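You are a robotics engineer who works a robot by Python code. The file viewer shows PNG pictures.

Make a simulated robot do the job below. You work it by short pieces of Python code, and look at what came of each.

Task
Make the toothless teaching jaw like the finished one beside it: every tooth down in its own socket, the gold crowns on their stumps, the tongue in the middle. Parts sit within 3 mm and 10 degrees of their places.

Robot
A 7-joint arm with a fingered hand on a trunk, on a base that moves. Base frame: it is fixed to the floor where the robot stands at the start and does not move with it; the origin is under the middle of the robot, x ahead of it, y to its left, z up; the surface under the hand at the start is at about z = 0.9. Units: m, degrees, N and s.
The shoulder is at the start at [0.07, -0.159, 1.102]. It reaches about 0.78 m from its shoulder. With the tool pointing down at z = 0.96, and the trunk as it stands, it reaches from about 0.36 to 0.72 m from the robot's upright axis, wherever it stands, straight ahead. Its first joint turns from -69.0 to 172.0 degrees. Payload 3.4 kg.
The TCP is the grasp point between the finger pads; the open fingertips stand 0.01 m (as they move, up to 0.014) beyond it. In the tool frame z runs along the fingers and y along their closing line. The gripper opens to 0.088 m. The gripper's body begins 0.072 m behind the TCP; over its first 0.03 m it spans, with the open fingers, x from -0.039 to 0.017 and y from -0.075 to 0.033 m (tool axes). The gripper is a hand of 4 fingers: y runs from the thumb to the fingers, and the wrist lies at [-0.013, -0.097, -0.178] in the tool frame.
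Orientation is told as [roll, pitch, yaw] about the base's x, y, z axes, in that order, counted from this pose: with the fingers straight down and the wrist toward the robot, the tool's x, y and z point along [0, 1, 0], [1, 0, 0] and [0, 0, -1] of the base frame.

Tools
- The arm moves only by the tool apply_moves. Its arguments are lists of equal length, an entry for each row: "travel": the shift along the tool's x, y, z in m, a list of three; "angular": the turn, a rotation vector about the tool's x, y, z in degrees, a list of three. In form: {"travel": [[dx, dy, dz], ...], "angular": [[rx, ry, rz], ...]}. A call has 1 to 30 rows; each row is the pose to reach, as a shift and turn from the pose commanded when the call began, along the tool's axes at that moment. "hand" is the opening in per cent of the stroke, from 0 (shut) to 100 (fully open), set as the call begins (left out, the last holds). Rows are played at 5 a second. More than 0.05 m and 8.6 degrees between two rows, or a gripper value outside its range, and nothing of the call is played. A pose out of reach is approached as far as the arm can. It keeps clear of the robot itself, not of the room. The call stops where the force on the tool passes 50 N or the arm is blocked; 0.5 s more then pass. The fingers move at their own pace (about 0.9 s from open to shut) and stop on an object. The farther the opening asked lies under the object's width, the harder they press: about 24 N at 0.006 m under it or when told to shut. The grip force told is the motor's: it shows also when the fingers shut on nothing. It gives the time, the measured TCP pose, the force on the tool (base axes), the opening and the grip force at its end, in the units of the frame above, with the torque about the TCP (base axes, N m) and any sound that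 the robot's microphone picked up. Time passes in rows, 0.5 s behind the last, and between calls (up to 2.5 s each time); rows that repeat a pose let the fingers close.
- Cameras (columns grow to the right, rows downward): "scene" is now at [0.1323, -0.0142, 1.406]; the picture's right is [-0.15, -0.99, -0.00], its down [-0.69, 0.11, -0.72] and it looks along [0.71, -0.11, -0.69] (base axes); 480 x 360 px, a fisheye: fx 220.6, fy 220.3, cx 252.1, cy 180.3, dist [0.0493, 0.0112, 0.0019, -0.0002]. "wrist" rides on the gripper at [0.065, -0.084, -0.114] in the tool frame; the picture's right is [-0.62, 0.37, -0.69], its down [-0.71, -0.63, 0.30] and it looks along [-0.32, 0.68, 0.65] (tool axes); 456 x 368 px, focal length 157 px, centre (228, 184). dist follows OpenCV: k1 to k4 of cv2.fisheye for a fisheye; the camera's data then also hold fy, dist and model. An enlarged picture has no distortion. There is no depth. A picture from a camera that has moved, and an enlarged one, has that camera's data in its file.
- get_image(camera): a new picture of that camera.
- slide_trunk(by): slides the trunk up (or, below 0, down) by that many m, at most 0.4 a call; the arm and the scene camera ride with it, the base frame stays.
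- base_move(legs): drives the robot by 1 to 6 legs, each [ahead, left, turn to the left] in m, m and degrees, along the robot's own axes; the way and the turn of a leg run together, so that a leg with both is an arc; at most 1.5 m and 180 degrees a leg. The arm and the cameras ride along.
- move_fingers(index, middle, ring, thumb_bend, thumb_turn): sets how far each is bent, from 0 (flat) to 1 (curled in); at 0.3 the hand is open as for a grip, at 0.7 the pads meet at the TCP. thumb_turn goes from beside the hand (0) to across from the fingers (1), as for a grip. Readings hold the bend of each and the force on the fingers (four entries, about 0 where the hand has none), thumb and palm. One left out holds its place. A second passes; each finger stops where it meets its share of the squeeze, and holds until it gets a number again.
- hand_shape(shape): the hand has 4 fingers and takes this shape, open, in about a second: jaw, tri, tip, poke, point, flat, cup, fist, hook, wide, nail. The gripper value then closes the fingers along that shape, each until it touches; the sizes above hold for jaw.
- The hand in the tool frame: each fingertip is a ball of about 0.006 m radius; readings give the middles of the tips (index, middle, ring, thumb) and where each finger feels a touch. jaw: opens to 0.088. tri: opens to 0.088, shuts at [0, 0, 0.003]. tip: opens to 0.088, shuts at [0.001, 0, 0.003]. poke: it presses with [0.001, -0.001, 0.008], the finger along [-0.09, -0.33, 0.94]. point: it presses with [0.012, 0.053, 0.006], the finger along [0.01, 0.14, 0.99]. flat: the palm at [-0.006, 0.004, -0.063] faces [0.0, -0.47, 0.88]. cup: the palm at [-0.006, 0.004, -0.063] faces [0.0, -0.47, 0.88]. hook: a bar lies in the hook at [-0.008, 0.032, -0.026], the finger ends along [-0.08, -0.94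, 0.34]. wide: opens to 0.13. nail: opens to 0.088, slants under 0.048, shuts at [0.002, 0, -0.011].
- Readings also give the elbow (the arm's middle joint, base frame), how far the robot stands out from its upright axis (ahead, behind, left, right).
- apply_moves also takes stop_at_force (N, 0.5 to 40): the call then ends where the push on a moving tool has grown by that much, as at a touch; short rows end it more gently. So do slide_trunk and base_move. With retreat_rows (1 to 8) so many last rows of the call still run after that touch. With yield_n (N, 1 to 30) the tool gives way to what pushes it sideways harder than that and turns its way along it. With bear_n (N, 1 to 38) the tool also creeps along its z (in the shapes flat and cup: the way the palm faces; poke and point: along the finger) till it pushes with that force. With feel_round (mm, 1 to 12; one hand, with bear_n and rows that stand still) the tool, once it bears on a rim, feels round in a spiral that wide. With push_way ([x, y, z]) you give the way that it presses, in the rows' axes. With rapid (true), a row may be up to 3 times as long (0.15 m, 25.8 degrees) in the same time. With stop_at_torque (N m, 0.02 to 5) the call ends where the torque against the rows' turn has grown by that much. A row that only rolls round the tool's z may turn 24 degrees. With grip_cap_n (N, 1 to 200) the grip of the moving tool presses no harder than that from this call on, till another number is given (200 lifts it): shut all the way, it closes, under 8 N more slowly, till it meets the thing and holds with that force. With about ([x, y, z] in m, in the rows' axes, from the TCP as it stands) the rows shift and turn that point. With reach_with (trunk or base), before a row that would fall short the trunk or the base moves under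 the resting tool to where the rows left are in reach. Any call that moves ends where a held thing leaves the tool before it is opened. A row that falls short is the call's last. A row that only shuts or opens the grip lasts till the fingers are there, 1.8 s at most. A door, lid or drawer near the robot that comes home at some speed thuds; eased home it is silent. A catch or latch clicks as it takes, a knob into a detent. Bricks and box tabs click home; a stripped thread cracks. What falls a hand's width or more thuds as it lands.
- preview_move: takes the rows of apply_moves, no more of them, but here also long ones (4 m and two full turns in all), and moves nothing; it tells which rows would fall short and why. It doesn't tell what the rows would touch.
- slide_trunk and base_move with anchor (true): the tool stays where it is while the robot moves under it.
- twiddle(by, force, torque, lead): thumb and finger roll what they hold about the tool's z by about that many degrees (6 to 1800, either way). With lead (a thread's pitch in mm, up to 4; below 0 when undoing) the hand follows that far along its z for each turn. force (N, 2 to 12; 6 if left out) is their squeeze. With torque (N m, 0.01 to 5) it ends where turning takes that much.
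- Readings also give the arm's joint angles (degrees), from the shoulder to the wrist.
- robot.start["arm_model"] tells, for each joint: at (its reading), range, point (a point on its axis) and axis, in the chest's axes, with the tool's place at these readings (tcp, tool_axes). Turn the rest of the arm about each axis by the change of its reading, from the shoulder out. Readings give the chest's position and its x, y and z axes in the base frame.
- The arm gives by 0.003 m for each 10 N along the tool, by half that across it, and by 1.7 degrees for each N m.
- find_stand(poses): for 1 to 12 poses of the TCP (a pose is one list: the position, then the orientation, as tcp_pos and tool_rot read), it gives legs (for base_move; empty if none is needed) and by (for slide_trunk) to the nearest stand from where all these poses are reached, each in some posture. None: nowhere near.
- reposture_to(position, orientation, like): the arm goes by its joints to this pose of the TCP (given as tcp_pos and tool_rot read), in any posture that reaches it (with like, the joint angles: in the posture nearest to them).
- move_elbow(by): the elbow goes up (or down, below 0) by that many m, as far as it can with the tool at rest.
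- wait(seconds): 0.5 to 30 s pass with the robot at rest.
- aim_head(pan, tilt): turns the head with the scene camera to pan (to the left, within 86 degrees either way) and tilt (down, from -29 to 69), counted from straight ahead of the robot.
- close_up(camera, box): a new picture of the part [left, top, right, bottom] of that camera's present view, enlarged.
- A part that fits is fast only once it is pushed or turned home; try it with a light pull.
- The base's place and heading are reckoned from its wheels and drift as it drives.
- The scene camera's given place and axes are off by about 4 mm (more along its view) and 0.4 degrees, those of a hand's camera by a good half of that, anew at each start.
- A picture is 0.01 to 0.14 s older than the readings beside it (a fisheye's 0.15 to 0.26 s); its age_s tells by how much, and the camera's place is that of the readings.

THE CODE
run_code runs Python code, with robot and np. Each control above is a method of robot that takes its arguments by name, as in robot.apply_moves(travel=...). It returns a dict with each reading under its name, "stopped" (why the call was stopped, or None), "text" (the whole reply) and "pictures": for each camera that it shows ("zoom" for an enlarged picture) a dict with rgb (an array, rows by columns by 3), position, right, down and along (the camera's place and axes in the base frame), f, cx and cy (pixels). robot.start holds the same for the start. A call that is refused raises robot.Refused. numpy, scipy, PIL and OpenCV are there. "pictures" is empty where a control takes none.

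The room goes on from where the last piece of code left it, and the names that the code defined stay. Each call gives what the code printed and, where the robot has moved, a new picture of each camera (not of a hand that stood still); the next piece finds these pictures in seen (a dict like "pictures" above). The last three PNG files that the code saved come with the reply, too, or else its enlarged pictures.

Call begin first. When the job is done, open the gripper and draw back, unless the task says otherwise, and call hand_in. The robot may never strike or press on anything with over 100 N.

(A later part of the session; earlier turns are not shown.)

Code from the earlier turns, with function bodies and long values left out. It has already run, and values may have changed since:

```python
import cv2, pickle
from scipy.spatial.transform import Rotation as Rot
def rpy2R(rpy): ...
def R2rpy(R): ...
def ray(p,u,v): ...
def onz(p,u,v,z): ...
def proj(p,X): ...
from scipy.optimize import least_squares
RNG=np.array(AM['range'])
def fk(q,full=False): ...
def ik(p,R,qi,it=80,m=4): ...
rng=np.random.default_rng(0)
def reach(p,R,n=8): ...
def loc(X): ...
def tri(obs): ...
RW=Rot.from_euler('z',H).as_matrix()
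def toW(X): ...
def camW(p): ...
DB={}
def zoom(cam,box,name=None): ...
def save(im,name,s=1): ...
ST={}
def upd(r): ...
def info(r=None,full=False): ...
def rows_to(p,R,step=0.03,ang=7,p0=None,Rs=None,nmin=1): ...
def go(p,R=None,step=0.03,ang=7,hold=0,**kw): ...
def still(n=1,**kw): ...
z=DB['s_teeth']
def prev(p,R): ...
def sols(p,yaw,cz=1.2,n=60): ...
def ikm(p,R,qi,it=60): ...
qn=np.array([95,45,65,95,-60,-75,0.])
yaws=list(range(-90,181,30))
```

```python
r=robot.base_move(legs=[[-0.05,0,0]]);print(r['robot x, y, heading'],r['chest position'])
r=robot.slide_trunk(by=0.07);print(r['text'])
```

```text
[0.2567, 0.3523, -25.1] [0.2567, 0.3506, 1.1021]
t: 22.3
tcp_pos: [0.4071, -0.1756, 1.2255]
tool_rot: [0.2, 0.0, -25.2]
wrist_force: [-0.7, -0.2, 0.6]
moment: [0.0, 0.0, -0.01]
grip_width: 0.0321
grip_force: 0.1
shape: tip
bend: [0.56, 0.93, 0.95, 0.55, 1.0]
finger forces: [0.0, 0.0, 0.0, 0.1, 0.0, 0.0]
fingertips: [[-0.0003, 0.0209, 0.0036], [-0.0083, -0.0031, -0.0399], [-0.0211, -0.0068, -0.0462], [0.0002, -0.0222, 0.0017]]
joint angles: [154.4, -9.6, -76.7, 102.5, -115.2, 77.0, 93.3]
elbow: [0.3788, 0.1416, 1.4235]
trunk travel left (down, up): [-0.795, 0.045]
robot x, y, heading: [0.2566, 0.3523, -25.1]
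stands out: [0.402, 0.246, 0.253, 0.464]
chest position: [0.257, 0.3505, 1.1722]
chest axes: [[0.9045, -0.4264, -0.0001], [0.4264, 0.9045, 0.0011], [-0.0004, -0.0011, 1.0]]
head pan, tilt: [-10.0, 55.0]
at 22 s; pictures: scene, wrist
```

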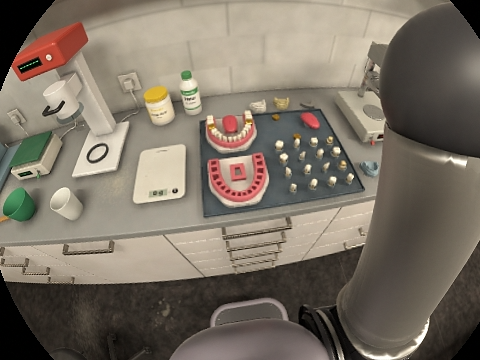

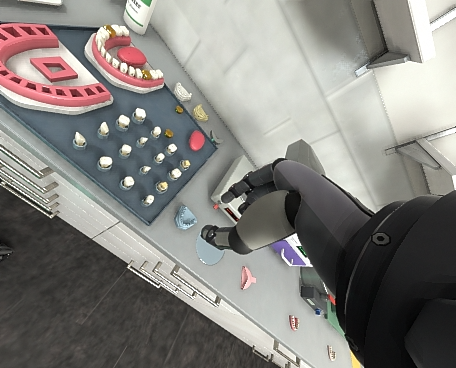

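```python
OW=np.array([0.2568,0.3510,0]);upd(r);info()
def fromW(p): return RW@np.asarray(p)+OW
p_=np.array([0.44,-0.32,1.16]);R_=rpy2R([0,0,25])
q,m,el=ikm(p_-[0,0,1.172],R_,qn);print(q.round(),m,el)
qs=np.array(r['joint angles'])
for s in np.linspace(0,1,9): 
    t,Rr,pts,_=fk(qs+(q-qs)*s,True);print((t+[0,0,1.172]).round(2),(pts[3]+[0,0,1.172]).round(2))
```

```text
p [ 0.3595 -0.4131  1.2255] rpy [ 0.2  0.  -0.1] F [-0.5 -0.5  0.6] w 0.0321 gf 0.1 stop None
[121.  87.  89. 105. -77. -81.  -4.] 33.7288913043339 [ 0.1084 -0.4349  0.0233]
[ 0.36 -0.41  1.23] [ 0.2  -0.14  1.42]
[ 0.43 -0.41  1.11] [ 0.22 -0.19  1.41]
[ 0.49 -0.36  1.01] [ 0.24 -0.24  1.38]
[ 0.52 -0.3   0.95] [ 0.24 -0.29  1.35]
[ 0.54 -0.24  0.94] [ 0.24 -0.33  1.32]
[ 0.55 -0.2   0.97] [ 0.22 -0.37  1.28]
[ 0.54 -0.21  1.03] [ 0.2  -0.4   1.25]
[ 0.51 -0.25  1.1 ] [ 0.16 -0.42  1.22]
[ 0.44 -0.32  1.16] [ 0.11 -0.43  1.2 ]
at 22 s; pictures: none, as the robot has not moved
```

```python
def repost(p,R,like):
    if np.ndim(R)==0: R=rpy2R([0,0,R])
    return upd(robot.reposture_to(position=fromW(p).tolist(),orientation=R2rpy(RW@R).tolist(),like=[float(x) for x in like]))
try:
    repost([0.42,-0.33,1.18],25,q);info(full=True)
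except robot.Refused as e: print('refused',e)
```

```text
p [ 0.419  -0.3299  1.18  ] rpy [ 0.2 -0.2 25.1] F [ 1.  -0.4  0.3] w 0.0321 gf 0.0 stop None
   q [156.9, 86.6, 58.0, 103.6, -73.8, -85.8, -4.6] tips [[-0.0003, 0.0209, 0.0036], [-0.0083, -0.0031, -0.0399], [-0.0211, -0.0068, -0.0462], [0.0002, -0.0222, 0.0017]] ff [0.0, 0.0, 0.0, 0.0, 0.0, 0.0] bend [0.56, 0.93, 0.95, 0.55, 1.0] trunk [-0.795, 0.045]
at 29 s; pictures: scene, wrist
```

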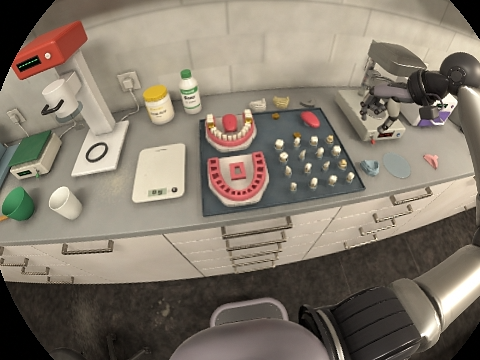

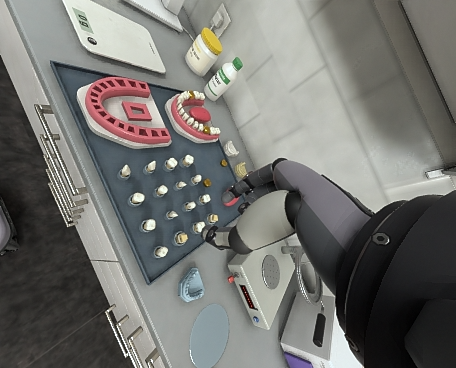

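```python
def cam(name):
    return camW(robot.get_image(camera=name)['pictures'][name])
def look(camn,P,half=38,name=None,c=None):
    c=c or cam(camn);u,v=proj(c,P);Hh,Ww=c['rgb'].shape[:2]
    hx=half;hy=half if camn=='scene' else half*368/456
    u=np.clip(u,hx,Ww-hx);v=np.clip(v,hy,Hh-hy)
    z=zoom(camn,[u-hx,v-hy,u+hx,v+hy],name);z['tp']=ST['p'].copy();z['tR']=ST['R'].copy();z['cam']=camn
    return z
def ortho(z,c,half,zp,n=900,hy=None):
    hy=hy or half; m=int(n*hy/half)
    xs=c[0]+np.linspace(half,-half,n);ys=c[1]+np.linspace(hy,-hy,m)
    X=np.stack([*np.meshgrid(xs,ys,indexing='ij'),np.full((n,m),zp)],-1)
    uv=proj(z,X).astype(np.float32)
    return cv2.remap(z['rgb'],uv[...,0]-0.5,uv[...,1]-0.5,cv2.INTER_CUBIC)
cs=cam('scene')
look('scene',[0.52,-0.04,0.94],40,'s_jaw',cs);look('scene',[0.71,-0.05,0.95],36,'s_ref',cs);look('scene',[0.52,-0.28,0.93],48,'s_teeth',cs);look('scene',[0.71,-0.28,0.92],36,'s_back',cs)
go([0.5,-0.2,1.1],10);info(full=True)
go([0.58,-0.105,1.05],0,hold=1);info(full=True)
z=look('wrist',[0.51,-0.04,0.94],110,'w0');save(z['rgb'],'a',2)
save(ortho(z,[0.51,-0.04],0.1,0.94),'b')
```

```text
p [ 0.5008 -0.1977  1.0975] rpy [-0.5  0.2  9.8] F [ 0.8 -0.4 -0.1] w 0.0321 gf 0.0 stop None
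    ["joints allow a turn about the tool's z of: [190.0, -170.0]"]
   q [140.3, 64.2, 52.8, 113.3, -90.0, -60.9, 37.8] tips [[-0.0003, 0.0209, 0.0036], [-0.0083, -0.0031, -0.0399], [-0.0211, -0.0068, -0.0462], [0.0002, -0.0222, 0.0017]] ff [0.0, 0.0, 0.0, 0.0, 0.0, 0.0] bend [0.56, 0.93, 0.95, 0.55, 1.0] trunk [-0.786, 0.054]
p [ 0.5802 -0.1072  1.0506] rpy [ 0.3  0.3 -0. ] F [0.4 0.3 0.6] w 0.0321 gf 0.1 stop None
    ["joints allow a turn about the tool's z of: [120.0, -120.0]"]
   q [127.4, 37.3, 52.3, 97.4, -94.8, -52.7, 61.6] tips [[-0.0003, 0.0209, 0.0036], [-0.0083, -0.0031, -0.0399], [-0.0211, -0.0068, -0.0462], [0.0002, -0.0222, 0.0017]] ff [0.1, 0.0, 0.0, 0.0, 0.1, 0.0] bend [0.56, 0.93, 0.95, 0.55, 1.0] trunk [-0.786, 0.054]
at 32 s; pictures: scene, wrist, a.png, b.png
```

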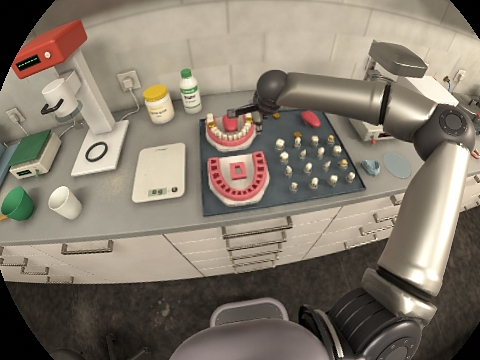

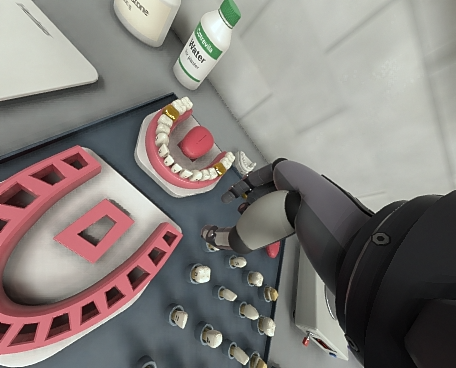

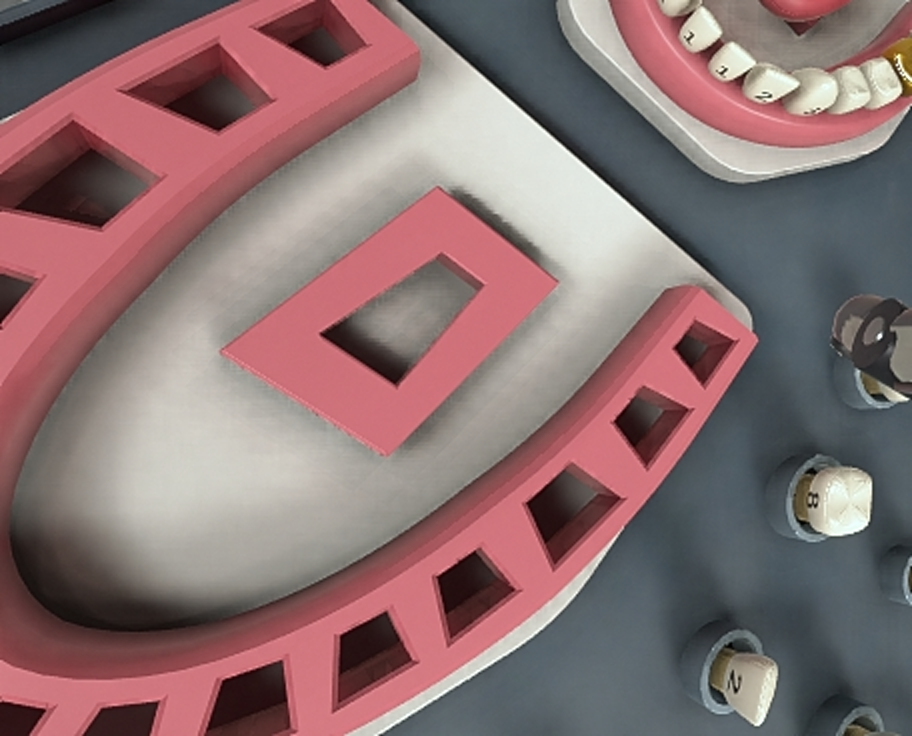

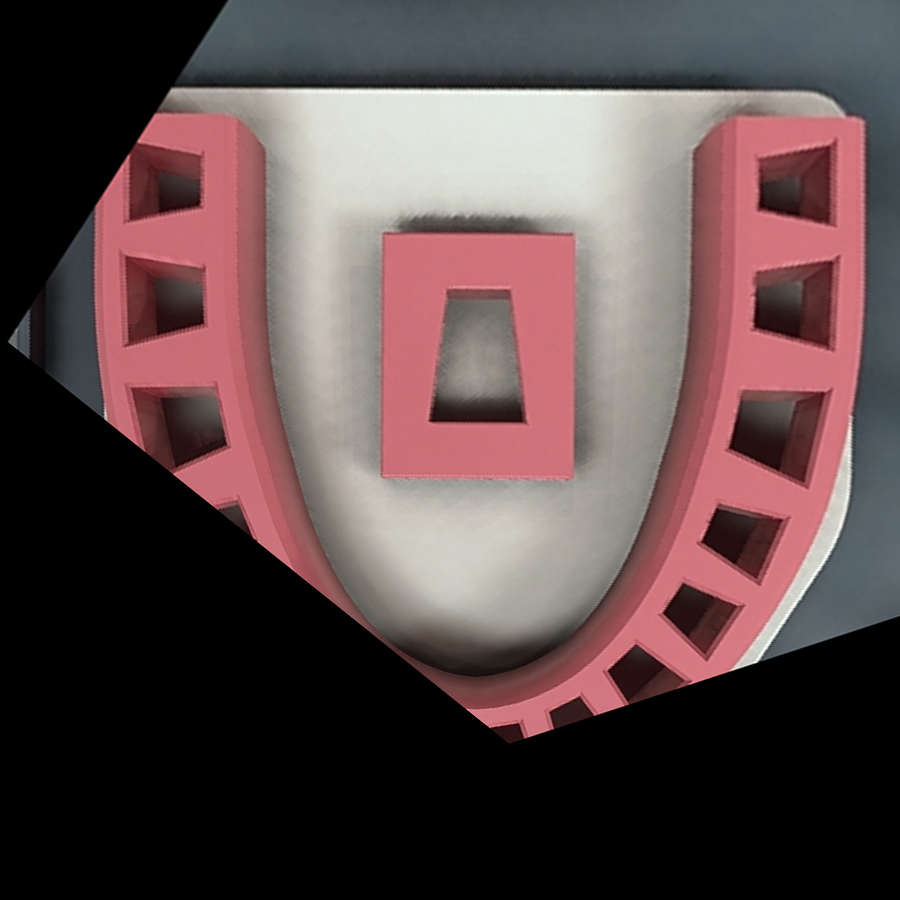

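```python
import time
def hires(pts,s=4,name=None):
    c=cam('wrist');uv=proj(c,np.array(pts));tw,th=456/s,368/s
    lo=np.clip(uv.min(0),0,[456,368]);hi=np.clip(uv.max(0),0,[456,368])
    nx=max(1,int(np.ceil((hi[0]-lo[0])/tw)));ny=max(1,int(np.ceil((hi[1]-lo[1])/th)))
    x0=np.clip(round((lo[0]+hi[0])/2-nx*tw/2),0,456-nx*tw);y0=np.clip(round((lo[1]+hi[1])/2-ny*th/2),0,368-ny*th)
    im=np.zeros((368*ny,456*nx,3),np.uint8)
    for j in range(ny):
        for i in range(nx):
            z=zoom('wrist',[x0+i*tw,y0+j*th,x0+(i+1)*tw,y0+(j+1)*th])
            if i==0 and j==0: z0=dict(z)
            else: assert abs(z['cx']+456*i-z0['cx'])<0.6 and abs(z['cy']+368*j-z0['cy'])<0.6,(z['cx'],z['cy'],z0['cx'],z0['cy'],z['f'],z0['f'])
            im[368*j:368*(j+1),456*i:456*(i+1)]=z['rgb']
    z0['rgb']=im;z0['tp']=ST['p'].copy();z0['tR']=ST['R'].copy();z0['cam']='wrist'
    if name: DB[name]=z0
    return z0
def settle(p,R=None,tol=0.0005,n=3):
    for i in range(n):
        go(p,R,hold=1)
        if np.linalg.norm(ST['p']-p)<tol: break
JP=[[0.51+a,-0.045+b,0.94] for a,b in [(0.08,0.09),(0.08,-0.09),(-0.03,0.08),(-0.03,-0.08),(-0.085,0.03),(-0.085,-0.03)]]
t0=time.time()
for i,(p_,y) in enumerate([([0.52,-0.085,1.06],0),([0.55,-0.06,1.04],45),([0.54,-0.01,1.04],90),([0.49,-0.085,1.04],-40),([0.48,-0.07,1.04],-80)]):
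    if i==3: go([0.52,-0.06,1.05],10)
    go(p_,y,hold=2);info(full=True)
    z=hires(JP,4,'j%d'%i);print(z['rgb'].shape,z['f'],time.time()-t0, z['tR'].T@(z['position']-z['tp']))
ims=[ortho(DB['j%d'%i],[0.51,-0.045],0.1,0.94,600) for i in range(5)]+[ortho(DB['s_jaw'],[0.51,-0.045],0.1,0.94,600)]
save(np.vstack([np.hstack(ims[:3]),np.hstack(ims[3:])]),'a')
```

```text
p [ 0.5198 -0.0845  1.0599] rpy [-0.1 -0.3  0.1] F [-0.2  1.   0.1] w 0.0321 gf 0.1 stop None
    ['mean force: [-0.63, 0.06, -0.08]', "joints allow a turn about the tool's z of: [160.0, -190.0]"]
   q [133.5, 40.3, 52.7, 112.8, -99.4, -57.6, 73.4] tips [[-0.0003, 0.0209, 0.0036], [-0.0083, -0.0031, -0.0399], [-0.0211, -0.0068, -0.0462], [0.0002, -0.0222, 0.0017]] ff [0.0, 0.0, 0.0, 0.0, 0.1, 0.0] bend [0.56, 0.93, 0.95, 0.55, 1.0] trunk [-0.786, 0.054]
(736, 912, 3) 629.7 2.6048426628112793 [ 0.0635 -0.0827 -0.1141]
p [ 0.5503 -0.0614  1.0419] rpy [ 0.1  0.  45. ] F [0.4 0.7 0.6] w 0.0321 gf 0.1 stop None
    ['mean force: [0.32, 0.23, -0.15]', "joints allow a turn about the tool's z of: [170.0, -100.0]"]
   q [117.8, 43.1, 63.2, 96.3, -72.3, -44.3, 2.5] tips [[-0.0003, 0.0209, 0.0036], [-0.0083, -0.0031, -0.0399], [-0.0211, -0.0068, -0.0462], [0.0002, -0.0222, 0.0017]] ff [0.1, 0.0, 0.0, 0.0, 0.0, 0.1] bend [0.56, 0.93, 0.95, 0.55, 1.0] trunk [-0.786, 0.054]
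(736, 912, 3) 629.7 5.535212278366089 [ 0.0647 -0.0838 -0.1149]
p [ 0.5392 -0.0101  1.0396] rpy [ 0.2  0.  89.7] F [ 1.   0.5 -0.1] w 0.0321 gf 0.1 stop None
    ['mean force: [-0.3, 0.03, -0.08]', "joints allow a turn about the tool's z of: [210.0, -60.0]"]
   q [102.6, 31.9, 80.2, 75.6, -49.9, -65.8, -53.5] tips [[-0.0003, 0.0209, 0.0036], [-0.0083, -0.0031, -0.0399], [-0.0211, -0.0068, -0.0462], [0.0002, -0.0222, 0.0017]] ff [0.1, 0.0, 0.0, 0.0, 0.0, 0.0] bend [0.56, 0.93, 0.95, 0.55, 1.0] trunk [-0.786, 0.054]
(1104, 912, 3) 629.7 9.750967025756836 [ 0.0644 -0.0837 -0.1152]
p [ 0.4894 -0.0842  1.0388] rpy [ -0.5   0.1 -40.1] F [-1.2 -0.5  0.1] w 0.0321 gf 0.1 stop None
    ['mean force: [-0.1, 0.14, 0.18]', "joints allow a turn about the tool's z of: [130.0, -250.0]"]
   q [135.7, 25.1, 49.0, 112.8, -91.9, -76.2, 117.0] tips [[-0.0003, 0.0209, 0.0036], [-0.0083, -0.0031, -0.0399], [-0.0211, -0.0068, -0.0462], [0.0002, -0.0222, 0.0017]] ff [0.1, 0.1, 0.0, 0.1, 0.1, 0.0] bend [0.56, 0.93, 0.95, 0.55, 1.0] trunk [-0.786, 0.054]
(736, 912, 3) 629.7 15.104723453521729 [ 0.0645 -0.0843 -0.1149]
p [ 0.4788 -0.0696  1.0403] rpy [  0.1   0.1 -79.8] F [ 0.8 -0.3  0. ] w 0.0321 gf 0.1 stop None
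    ['mean force: [-0.44, 0.05, 0.4]', "joints allow a turn about the tool's z of: [80.0, -300.0]"]
   q [131.1, 12.3, 50.2, 96.4, -71.7, -92.9, 144.0] tips [[-0.0003, 0.0209, 0.0036], [-0.0083, -0.0031, -0.0399], [-0.0211, -0.0068, -0.0462], [0.0002, -0.0222, 0.0017]] ff [0.0, 0.0, 0.1, 0.0, 0.0, 0.1] bend [0.56, 0.93, 0.95, 0.55, 1.0] trunk [-0.786, 0.054]
(736, 912, 3) 629.7 18.10195255279541 [ 0.0652 -0.083  -0.1147]
at 45 s; pictures: scene, wrist, a.png
```

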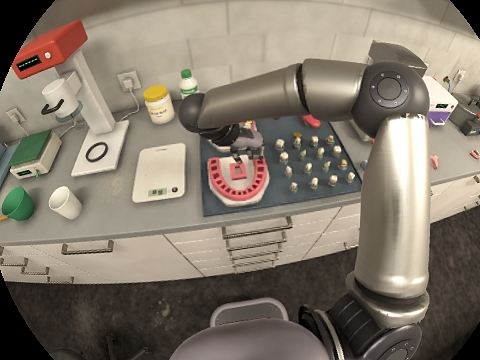

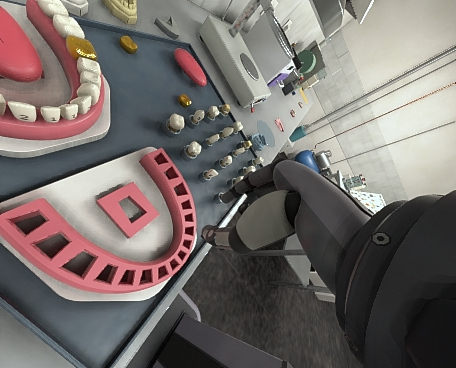

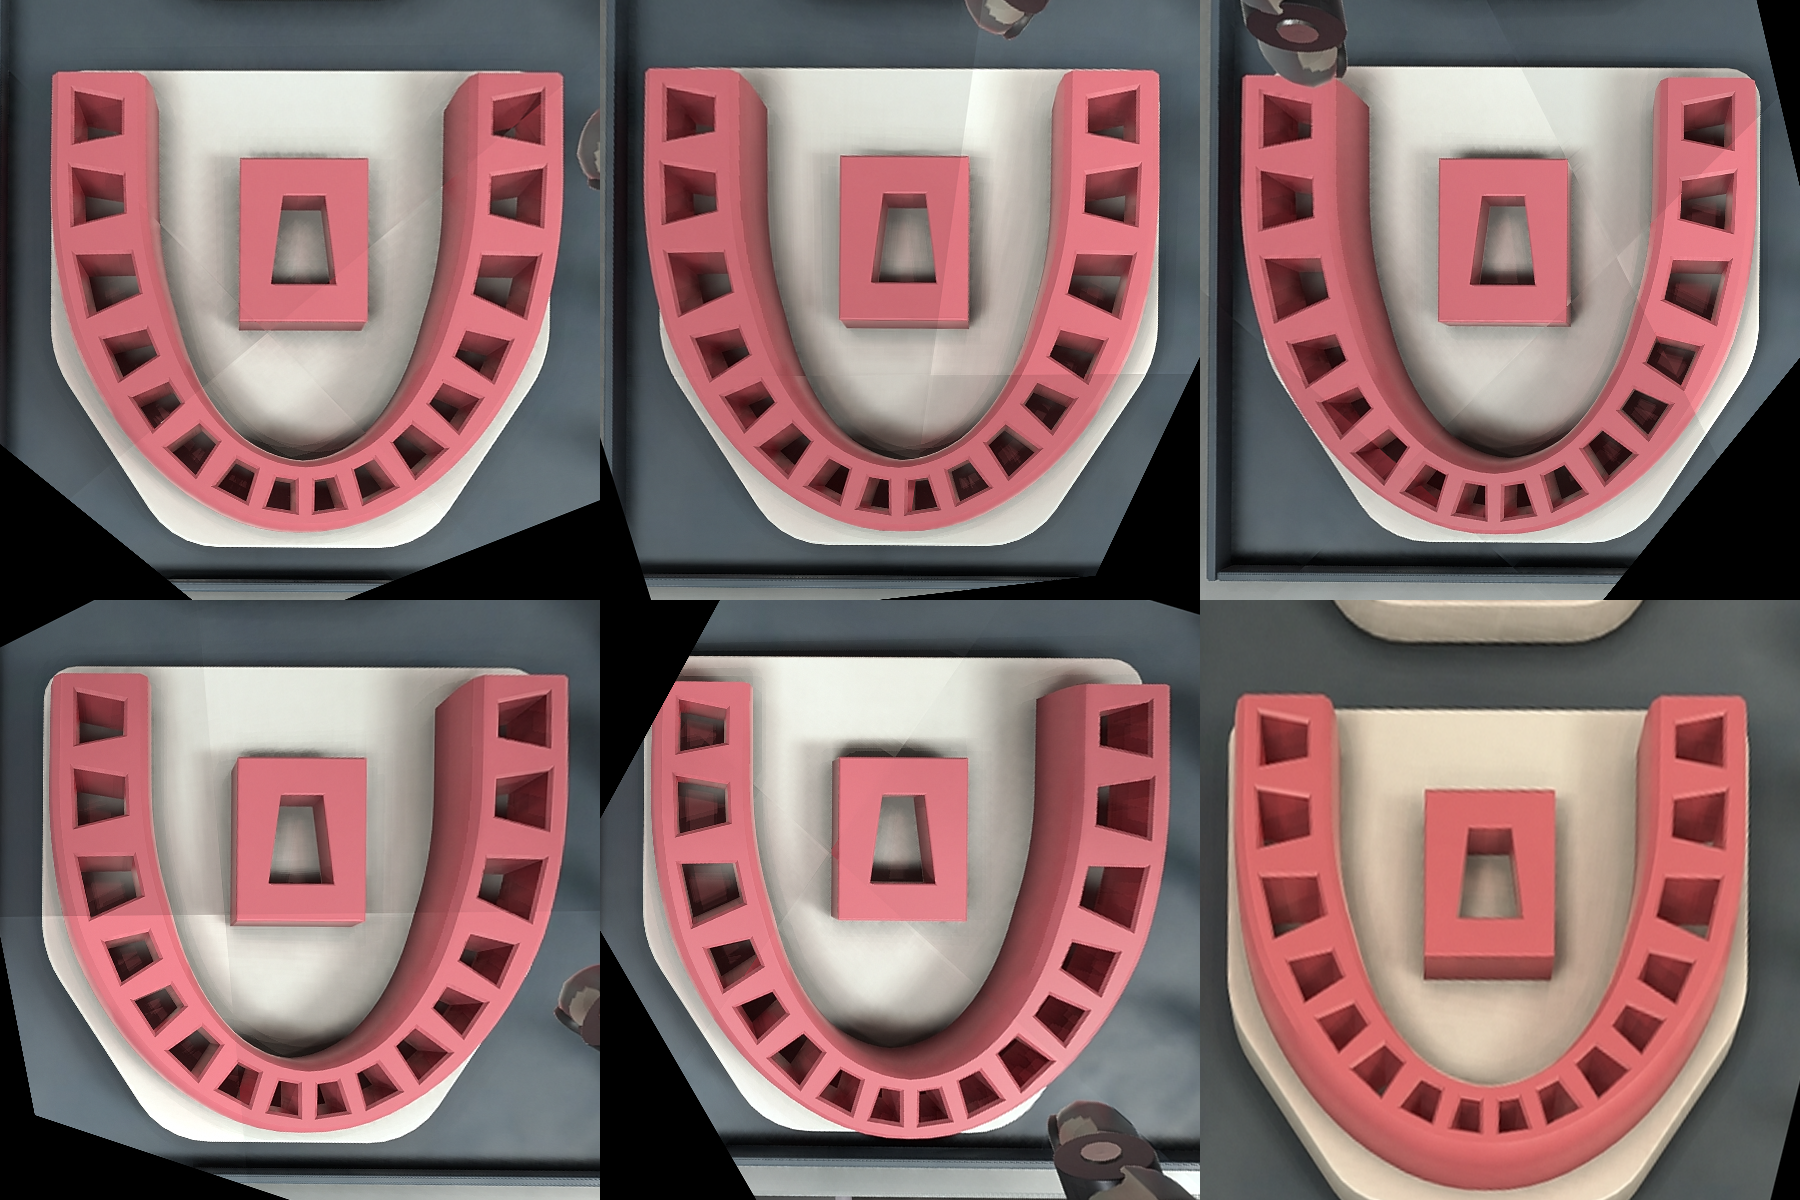

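```python
def o2w(c,half,n,u,v,zp): return np.array([c[0]+half-2*half*v/(n-1),c[1]+half-2*half*u/(n-1),zp])
def o2ray(k,u,v): 
    X=o2w([0.51,-0.045],0.1,600,u,v,0.94);return (DB[k],*proj(DB[k],X))
print(tri([o2ray('j0',71,88),o2ray('j1',65,86),o2ray('j2',61,92),o2ray('j3',77,89),o2ray('j4',77,98)]))
print(tri([o2ray('j0',240,159),o2ray('j1',240,156),o2ray('j2',239,159),o2ray('j3',238,158),o2ray('j4',239,158)]))
print(tri([o2ray('j0',563,73),o2ray('j1',559,72),o2ray('j2',555,79),o2ray('j3',567,75),o2ray('j4',569,85)]))
save(ortho(DB['j1'],[0.51,-0.045],0.09,0.947,1500),'a')
```

```text
(array([0.5752, 0.029 , 0.9493]), [array([1.1, 0.2]), array([-0.8, -0.8]), array([0.5, 0.9]), array([-0.7,  0.6]), array([ 0.5, -0.2])])
(array([ 0.5574, -0.0249,  0.9397]), [array([ 0.1, -1. ]), array([-1.8, -0.5]), array([0.5, 1. ]), array([1.3, 0.2]), array([-0.1, -0.3])])
(array([ 0.5801, -0.1289,  0.9483]), [array([-0.4,  0.4]), array([-1.5, -1.2]), array([2.1, 1.3]), array([1.3, 1. ]), array([-0.7, -1.2])])
at 45 s; pictures: a.png
```

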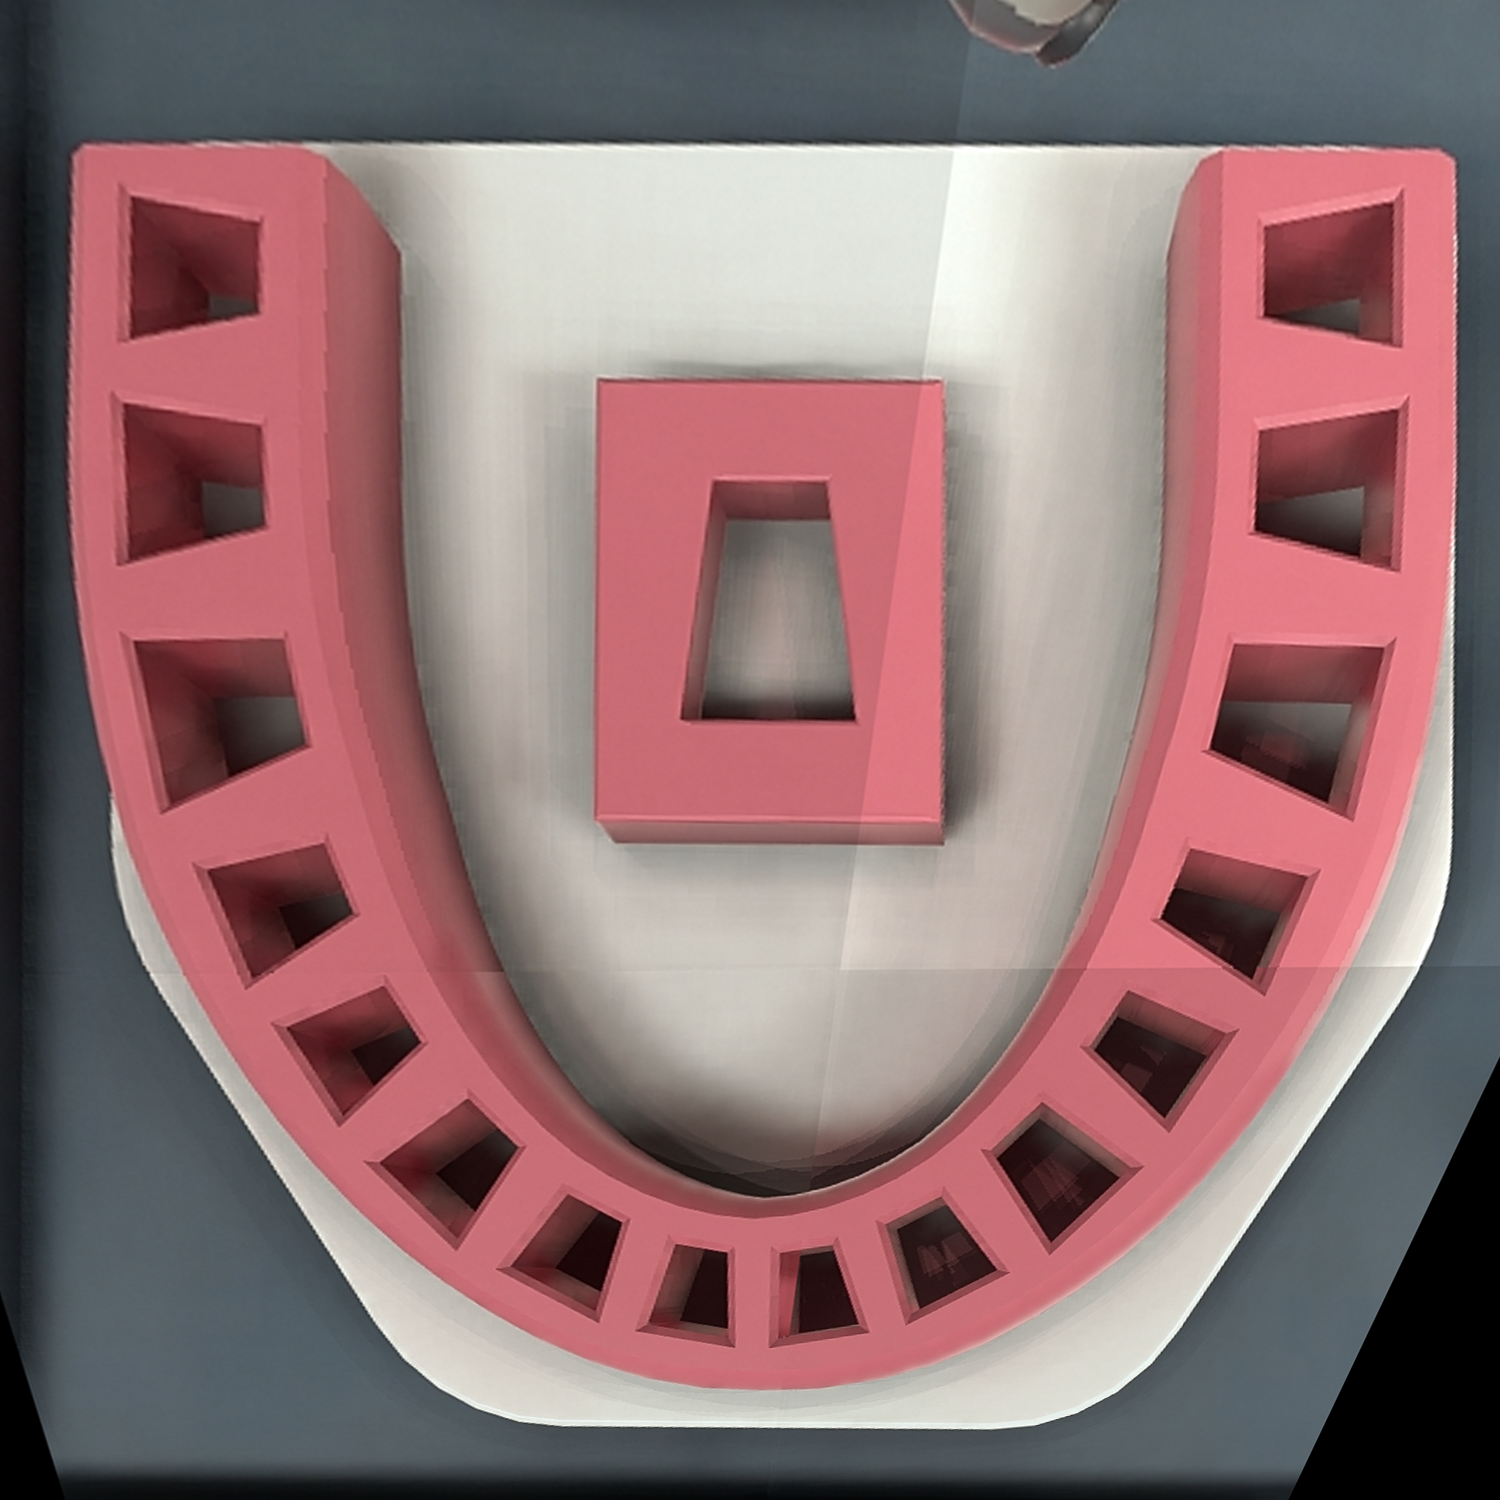

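```python
from scipy.ndimage import map_coordinates, gaussian_filter
raw=dict(L8=[(119,184),(121,341),(263,317),(263,216)],L7=[(113,392),(118,565),(270,528),(266,419)],L6=[(121,632),(165,813),(312,747),(290,633)],L5=[(194,865),(248,989),(360,914),(328,834)],L4=[(274,1024),(343,1124),(428,1044),(388,977)],L3=[(365,1162),(459,1249),(526,1147),(470,1092)],L2=[(497,1269),(600,1322),(630,1219),(565,1185)],L1=[(636,1331),(735,1347),(734,1243),(672,1235)],R1=[(770,1347),(869,1332),(838,1237),(776,1244)],R2=[(906,1324),(1009,1272),(945,1187),(880,1221)],R3=[(1050,1254),(1144,1167),(1042,1095),(982,1151)],R4=[(1170,1132),(1239,1031),(1128,983),(1083,1049)],R5=[(1266,995),(1319,873),(1188,840),(1152,921)],R6=[(1353,820),(1397,637),(1229,636),(1203,751)],R7=[(1401,571),(1409,396),(1254,419),(1250,533)],R8=[(1402,348),(1406,188),(1259,218),(1257,318)],
 T=[(681,721),(857,723),(829,480),(713,479)],TB=[(596,820),(944,822),(944,381),(597,379)])
def trap(par,z):
    cx,cy,th,wb,wl,d=par;e=np.array([np.cos(th),np.sin(th),0]);n=np.array([-np.sin(th),np.cos(th),0]);c=np.array([cx,cy,z])
    return np.array([c-e*d/2+n*wb/2,c-e*d/2-n*wb/2,c+e*d/2-n*wl/2,c+e*d/2+n*wl/2])
S0={}
for k,v in raw.items():
    zz=0.9395 if k[0]=='T' else 0.9488
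    P=np.array([onz(DB['j1'],*proj(DB['j1'],o2w([0.51,-0.045],0.09,1500,u,w,0.947)),zz) for u,w in v])
    c=P.mean(0);e=(P[2]+P[3]-P[0]-P[1])/2
    S0[k]=np.array([c[0],c[1],np.arctan2(e[1],e[0]),np.linalg.norm(P[0]-P[1]),np.linalg.norm(P[2]-P[3]),np.linalg.norm(e)])
    print(k,(S0[k][:2]*1000).round(1),np.degrees(S0[k][2]).round(1),(S0[k][3:]*1000).round(1))
def corr(z,he):
    q=dict(z);Rc=np.array([z['right'],z['down'],z['along']]).T
    q['position']=z['position']+Rc@he[:3];Rn=Rc@cv2.Rodrigues(np.array(he[3:6]))[0]
    q['right'],q['down'],q['along']=Rn.T;return q
def gray(z):
    if 'g' not in z: z['g']=gaussian_filter(np.log(z['rgb'].astype(float)[...,0]*0.6+z['rgb'][...,1]*0.4+15),0.8)
    return z['g']
names=list(S0);views=['j%d'%i for i in range(5)]
ts=np.linspace(0.2,0.8,6)
def edgepts(par,z):
    Q=trap(par,z);A=Q;B=np.roll(Q,-1,0)
    return (A[:,None]+(B-A)[:,None]*ts[None,:,None]).reshape(-1,3),np.repeat(B-A,len(ts),0)
def unpack(x):
    return x[:6]*[1e-3,1e-3,1e-3,1e-3,1e-3,1e-3],x[6]*1e-3,x[7]*1e-3,{k:x[8+6*i:14+6*i]*[1e-3,1e-3,1e-2,1e-3,1e-3,1e-3] for i,k in enumerate(names)}
x=np.r_[np.zeros(6),948,939.5,np.concatenate([(S0[k]-(0 if k[0]=='T' else np.array([0,0,0,0.0021,0.0015,0.0018])))/[1e-3,1e-3,1e-2,1e-3,1e-3,1e-3] for k in names])]
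def allpts(x):
    he,zg,zt,S=unpack(x);E=[edgepts(S[k],zt if k[0]=='T' else zg) for k in names]
    return np.vstack([e[0] for e in E]),np.vstack([e[1] for e in E]),he
sg=np.concatenate([np.full(24,0 if k=='TB' else 1) for k in names])
for it,rad in enumerate((4,3,2,2)):
    P,D,he=allpts(x);obs=[]
    for v in views:
        c=corr(DB[v],he);uv=proj(c,P);t=proj(c,P+D*0.01)-uv;t/=np.linalg.norm(t,axis=1)[:,None];n=np.c_[t[:,1],-t[:,0]]
        cen=proj(c,np.repeat(P.reshape(-1,24,3).mean(1),24,0));n*=np.sign(((uv-cen)*n).sum(1))[:,None]
        s=np.arange(-rad-1,rad+1.01,0.25)
        prof=np.mean([map_coordinates(gray(DB[v]),[(uv[:,1,None]+n[:,1,None]*s+t[:,1,None]*o-0.5),(uv[:,0,None]+n[:,0,None]*s+t[:,0,None]*o-0.5)],order=1) for o in(-1.5,0,1.5)],0)
        g=(prof[:,8:]-prof[:,:-8]);g=np.where(sg[:,None]>0,g,np.abs(g));j=g.argmax(1);ok=(g.max(1)>0.10)&(j>0)&(j<g.shape[1]-1)
        obs.append((uv+n*s[4:-4][j][:,None],n,ok))
    def res(x):
        P,D,he=allpts(x);return np.concatenate([(((proj(corr(DB[v],he),P)-o[0])*o[1]).sum(1))[o[2]] for v,o in zip(views,obs)]+[x[:3]/1.0,x[3:6]/2.0])
    sol=least_squares(res,x,loss='soft_l1',f_scale=0.5);x=sol.x;print(it,len(sol.fun),np.std(sol.fun),np.median(np.abs(sol.fun)),x[:8])
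HE,ZG,ZT,SK=unpack(x)
for k in names: print(k,(SK[k][:2]*1000).round(1),np.degrees(SK[k][2]).round(1),(SK[k][3:]*1000).round(1))
```

```text
L8 [567.2  21.2] -91.6 [18.7 12.  17. ]
L7 [542.   21.1] -88.1 [20.6 13.  18.2]
L6 [514.6  17.5] -78.4 [22.2 13.8 19.2]
L5 [491.5  10.3] -66.7 [16.1 10.3 15.9]
L4 [474.6   1.3] -57.5 [14.5  9.3 14.1]
L3 [460.3 -10.2] -45.0 [15.3  9.3 14.5]
L2 [450.  -24.2] -27.7 [13.8  8.7 12.6]
L1 [445.2 -38.7] -9.9 [11.9  7.4 12.1]
R1 [445.1 -52.9] 7.2 [11.9  7.4 11.9]
R2 [449.7 -67.4] 25.6 [13.7  8.7 12.4]
R3 [459.8 -81.6] 44.2 [15.3  9.8 14.5]
R4 [473.8 -93.5] 56.5 [14.6  9.5 14.1]
R5 [ 490.7 -102.6] 66.4 [15.8 10.6 15.9]
R6 [ 514.  -110.3] 77.6 [22.4 14.  19.4]
R7 [ 541.6 -114.2] 87.2 [20.9 13.6 18.2]
R8 [ 566.8 -114.5] 90.0 [19.1 11.9 17.4]
T [530.8 -46.5] -0.5 [21.9 14.4 30.2]
TB [530.9 -46.5] -0.1 [43.3 43.2 54.9]
0 1947 1.2783132957543764 0.48581271243344226 [-22.2701  11.9349  19.7763  17.7937  -9.323  -17.1879 910.5894 901.1712]
1 2033 1.1534873922754203 0.45852299873499347 [-19.5901  10.8999  17.0426  18.4499  -9.3092 -17.0588 914.213  904.7447]
2 1937 0.8138885816621595 0.3946321505373891 [ -8.4588   5.5318   6.039   15.9665  -6.6586 -14.99   931.1759 921.744 ]
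3 1917 0.7238157357392929 0.3509322749724079 [ -2.8693   2.6194   0.3775  14.8665  -4.9549 -15.5775 940.0162 930.5799]
L8 [566.7  24.4] -88.9 [17.2 11.2 15. ]
L7 [540.9  23.5] -86.6 [19.2 12.2 17. ]
L6 [513.1  19.4] -76.2 [20.8 13.2 17.9]
L5 [489.5  11.5] -65.4 [14.8  9.2 14.4]
L4 [472.5   2. ] -55.7 [13.   8.3 12.8]
L3 [458.2 -10.2] -42.6 [13.4  8.6 13.1]
L2 [447.9 -24.9] -26.6 [11.7  7.4 11.1]
L1 [443.2 -39.8] -8.2 [10.   6.4 10.2]
R1 [443.5 -54.1] 10.1 [ 9.9  6.4 10.1]
R2 [448.6 -68.8] 28.0 [11.6  7.6 11.1]
R3 [459.3 -83.2] 44.7 [13.4  8.6 13.3]
R4 [473.9 -95.1] 57.4 [12.7  8.5 11.9]
R5 [ 491.3 -104.1] 67.4 [14.6  9.3 14.5]
R6 [ 515.2 -111.4] 78.2 [20.8 13.3 17.9]
R7 [ 543.2 -115.2] 88.4 [19.8 12.3 18.1]
R8 [ 569.1 -114.9] 90.8 [17.9 11.  16.9]
T [531.2 -45.7] 0.7 [22.8 14.7 30.4]
TB [531.1 -45.8] 0.9 [43.7 43.6 55.8]
at 45 s; pictures: none, as the robot has not moved
```

```python
def edge_obs(z,c,P,D,rad,sg,cen3,thr=0.10):
    uv=proj(c,P);t=proj(c,P+D*0.01)-uv;t/=np.linalg.norm(t,axis=1)[:,None];n=np.c_[t[:,1],-t[:,0]]
    cen=proj(c,cen3);n*=np.sign(((uv-cen)*n).sum(1))[:,None]
    s=np.arange(-rad-1,rad+1.01,0.25)
    prof=np.mean([map_coordinates(gray(z),[(uv[:,1,None]+n[:,1,None]*s+t[:,1,None]*o-0.5),(uv[:,0,None]+n[:,0,None]*s+t[:,0,None]*o-0.5)],order=1,mode='nearest') for o in(-1.5,0,1.5)],0)
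    g=(prof[:,8:]-prof[:,:-8]);g=np.where(sg[:,None]>0,g,np.abs(g));j=g.argmax(1);ok=(g.max(1)>thr)&(j>0)&(j<g.shape[1]-1)
    return uv+n*s[4:-4][j][:,None],n,ok
x=np.r_[np.zeros(6),948,939.5,np.concatenate([(S0[k]-(0 if k[0]=='T' else np.array([0,0,0,0.0021,0.0015,0.0018])))/[1e-3,1e-3,1e-2,1e-3,1e-3,1e-3] for k in names]),np.zeros(30)]
for it,rad in enumerate((4,3,2,2,2)):
    P,D,he=allpts(x);cen3=np.repeat(P.reshape(-1,24,3).mean(1),24,0)
    obs=[edge_obs(DB[v],corr(DB[v],x[-30:].reshape(5,6)[i]*1e-3),P,D,rad,sg,cen3) for i,v in enumerate(views)]
    def res(x):
        P,D,he=allpts(x);pv=x[-30:].reshape(5,6)
        return np.concatenate([(((proj(corr(DB[v],pv[i]*1e-3),P)-o[0])*o[1]).sum(1))[o[2]] for i,(v,o) in enumerate(zip(views,obs))]+[x[:6],(pv/[.5,.5,.5,2,2,2]).ravel()])
    sol=least_squares(res,x,loss='soft_l1',f_scale=0.5);x=sol.x;print(it,len(sol.fun),np.std(sol.fun),np.median(np.abs(sol.fun)),x[6:8])
_,ZG,ZT,SK=unpack(x);pv=x[-30:].reshape(5,6)
for i,v in enumerate(views):
    z=DB[v];c=corr(z,pv[i]*1e-3);Rc=np.array([c['right'],c['down'],c['along']]).T;Rg=np.array([z['right'],z['down'],z['along']]).T
    if i==0: RC0=z['tR'].T@Rg
    print(v,'vs cam',(z['tR'].T@(c['position']-z['position'])*1e3).round(2),np.degrees(z['tR'].T@Rg@pv[i,3:]*1e-3).round(2),' vs tcp',(z['tR'].T@(c['position']-z['tp'])*1e3).round(2),Rot.from_matrix(z['tR'].T@Rc@RC0.T).as_rotvec(degrees=True).round(2))
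for k in names: print(k,(SK[k][:2]*1000).round(1),np.degrees(SK[k][2]).round(1),(SK[k][3:]*1000).round(1))
```

```text
0 1977 0.737006678953941 0.18513983776387444 [947.9152 938.7321]
1 2086 0.562868488764021 0.17107448007841097 [948.2326 939.0342]
2 2077 0.43603875647592655 0.17834399443473195 [948.3976 939.1652]
3 2068 0.4063687189840191 0.18688969659363416 [948.4964 939.2582]
4 2067 0.39407460228857877 0.19298214067346448 [948.4055 939.1554]
j0 vs cam [ 0.37 -0.37 -0.54] [-0.06  0.14  0.1 ]  vs tcp [  63.83  -83.08 -114.68] [-0.06  0.14  0.1 ]
j1 vs cam [ 0.26 -0.04  0.44] [-0.08  0.15 -0.  ]  vs tcp [  64.92  -83.8  -114.45] [-0.22  0.04 -0.11]
j2 vs cam [-0.13 -0.05  0.17] [-0.09 -0.04  0.04]  vs tcp [  64.24  -83.78 -115.01] [-0.19  0.01 -0.06]
j3 vs cam [-0.22  0.07  0.01] [ 0.04  0.04 -0.03]  vs tcp [  64.29  -84.2  -114.91] [-0.06  0.19 -0.04]
j4 vs cam [ 0.1   0.11 -0.24] [ 0.21 -0.05 -0.13]  vs tcp [  65.3   -82.89 -114.98] [0.19 0.02 0.  ]
L8 [566.5  21.6] -90.3 [16.8 10.8 15.3]
L7 [541.4  21.5] -87.6 [18.7 12.  16.1]
L6 [514.2  18.3] -77.6 [20.2 12.9 17.5]
L5 [491.1  11. ] -67.0 [14.2  9.  14.1]
L4 [474.3   2.1] -56.8 [12.4  8.  12.5]
L3 [460.1  -9.4] -44.0 [13.1  8.3 12.9]
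L2 [449.8 -23.5] -27.8 [11.4  7.2 10.8]
L1 [444.9 -37.9] -9.4 [ 9.7  6.2 10. ]
R1 [444.8 -51.9] 8.7 [9.7 6.2 9.9]
R2 [449.4 -66.4] 26.6 [11.4  7.3 10.8]
R3 [459.6 -80.7] 43.1 [13.   8.4 12.8]
R4 [473.5 -92.6] 55.8 [12.5  8.2 12. ]
R5 [ 490.3 -101.6] 66.3 [14.2  9.1 14.1]
R6 [ 513.4 -109.3] 76.9 [20.2 12.9 17.4]
R7 [ 540.6 -113.6] 87.1 [19.3 12.  17.6]
R8 [ 565.8 -113.9] 89.3 [17.5 10.8 16.5]
T [530.4 -45.7] -0.5 [22.2 14.3 29.7]
TB [530.3 -45.7] -0.3 [42.8 42.5 54.5]
at 45 s; pictures: none, as the robot has not moved
```

```python
TP=[[x_,y_,z_] for x_ in(0.415,0.63) for y_ in(-0.165,-0.40) for z_ in(0.91,0.96)]
go([0.52,-0.12,1.06],-20)
for i,(p_,y) in enumerate([([0.52,-0.27,1.04],-45),([0.55,-0.36,1.05],0),([0.55,-0.31,1.05],50),([0.58,-0.22,1.05],90)]):
    go(p_,y,hold=2);info()
    z=hires(TP,4,'t%d'%i);print(z['rgb'].shape,z['position'])
save(ortho(DB['t1'],[0.52,-0.28],0.125,0.945,1400),'a')
save(DB['t0']['rgb'],'b');save(DB['t2']['rgb'],'c')
```

```text
p [ 0.5197 -0.2684  1.0421] rpy [  0.    0.2 -45.1] F [0.3 0.4 0.6] w 0.0321 gf 0.1 stop None
    ['mean force: [-0.44, -1.09, -0.28]', "joints allow a turn about the tool's z of: [130.0, -190.0]"]
(1104, 912, 3) [ 0.5076 -0.1653  1.1571]
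p [ 0.5527 -0.3612  1.0498] rpy [-0.1 -0.4  0.2] F [-0.1 -0.5 -0.2] w 0.0321 gf 0.0 stop None
    ['mean force: [0.32, -0.11, 0.22]', "joints allow a turn about the tool's z of: [140.0, -80.0]"]
(1472, 912, 3) [ 0.4685 -0.2963  1.1629]
p [ 0.5494 -0.3098  1.0498] rpy [-0.1 -0.1 49.9] F [ 0.1 -0.   0.1] w 0.0321 gf 0.1 stop None
    ['mean force: [-0.06, 0.53, 0.26]', "joints allow a turn about the tool's z of: [200.0, -50.0]"]
(1472, 912, 3) [ 0.4457 -0.3329  1.164 ]
p [ 0.5804 -0.2192  1.0478] rpy [ 0.3  0.1 89.8] F [-0.5 -0.7 -0.3] w 0.0321 gf 0.0 stop None
    ['mean force: [-0.01, -0.07, -0.36]', "joints allow a turn about the tool's z of: [220.0, -10.0]"]
(1104, 912, 3) [ 0.5167 -0.3038  1.1634]
at 55 s; pictures: scene, wrist, a.png, b.png, c.png
```

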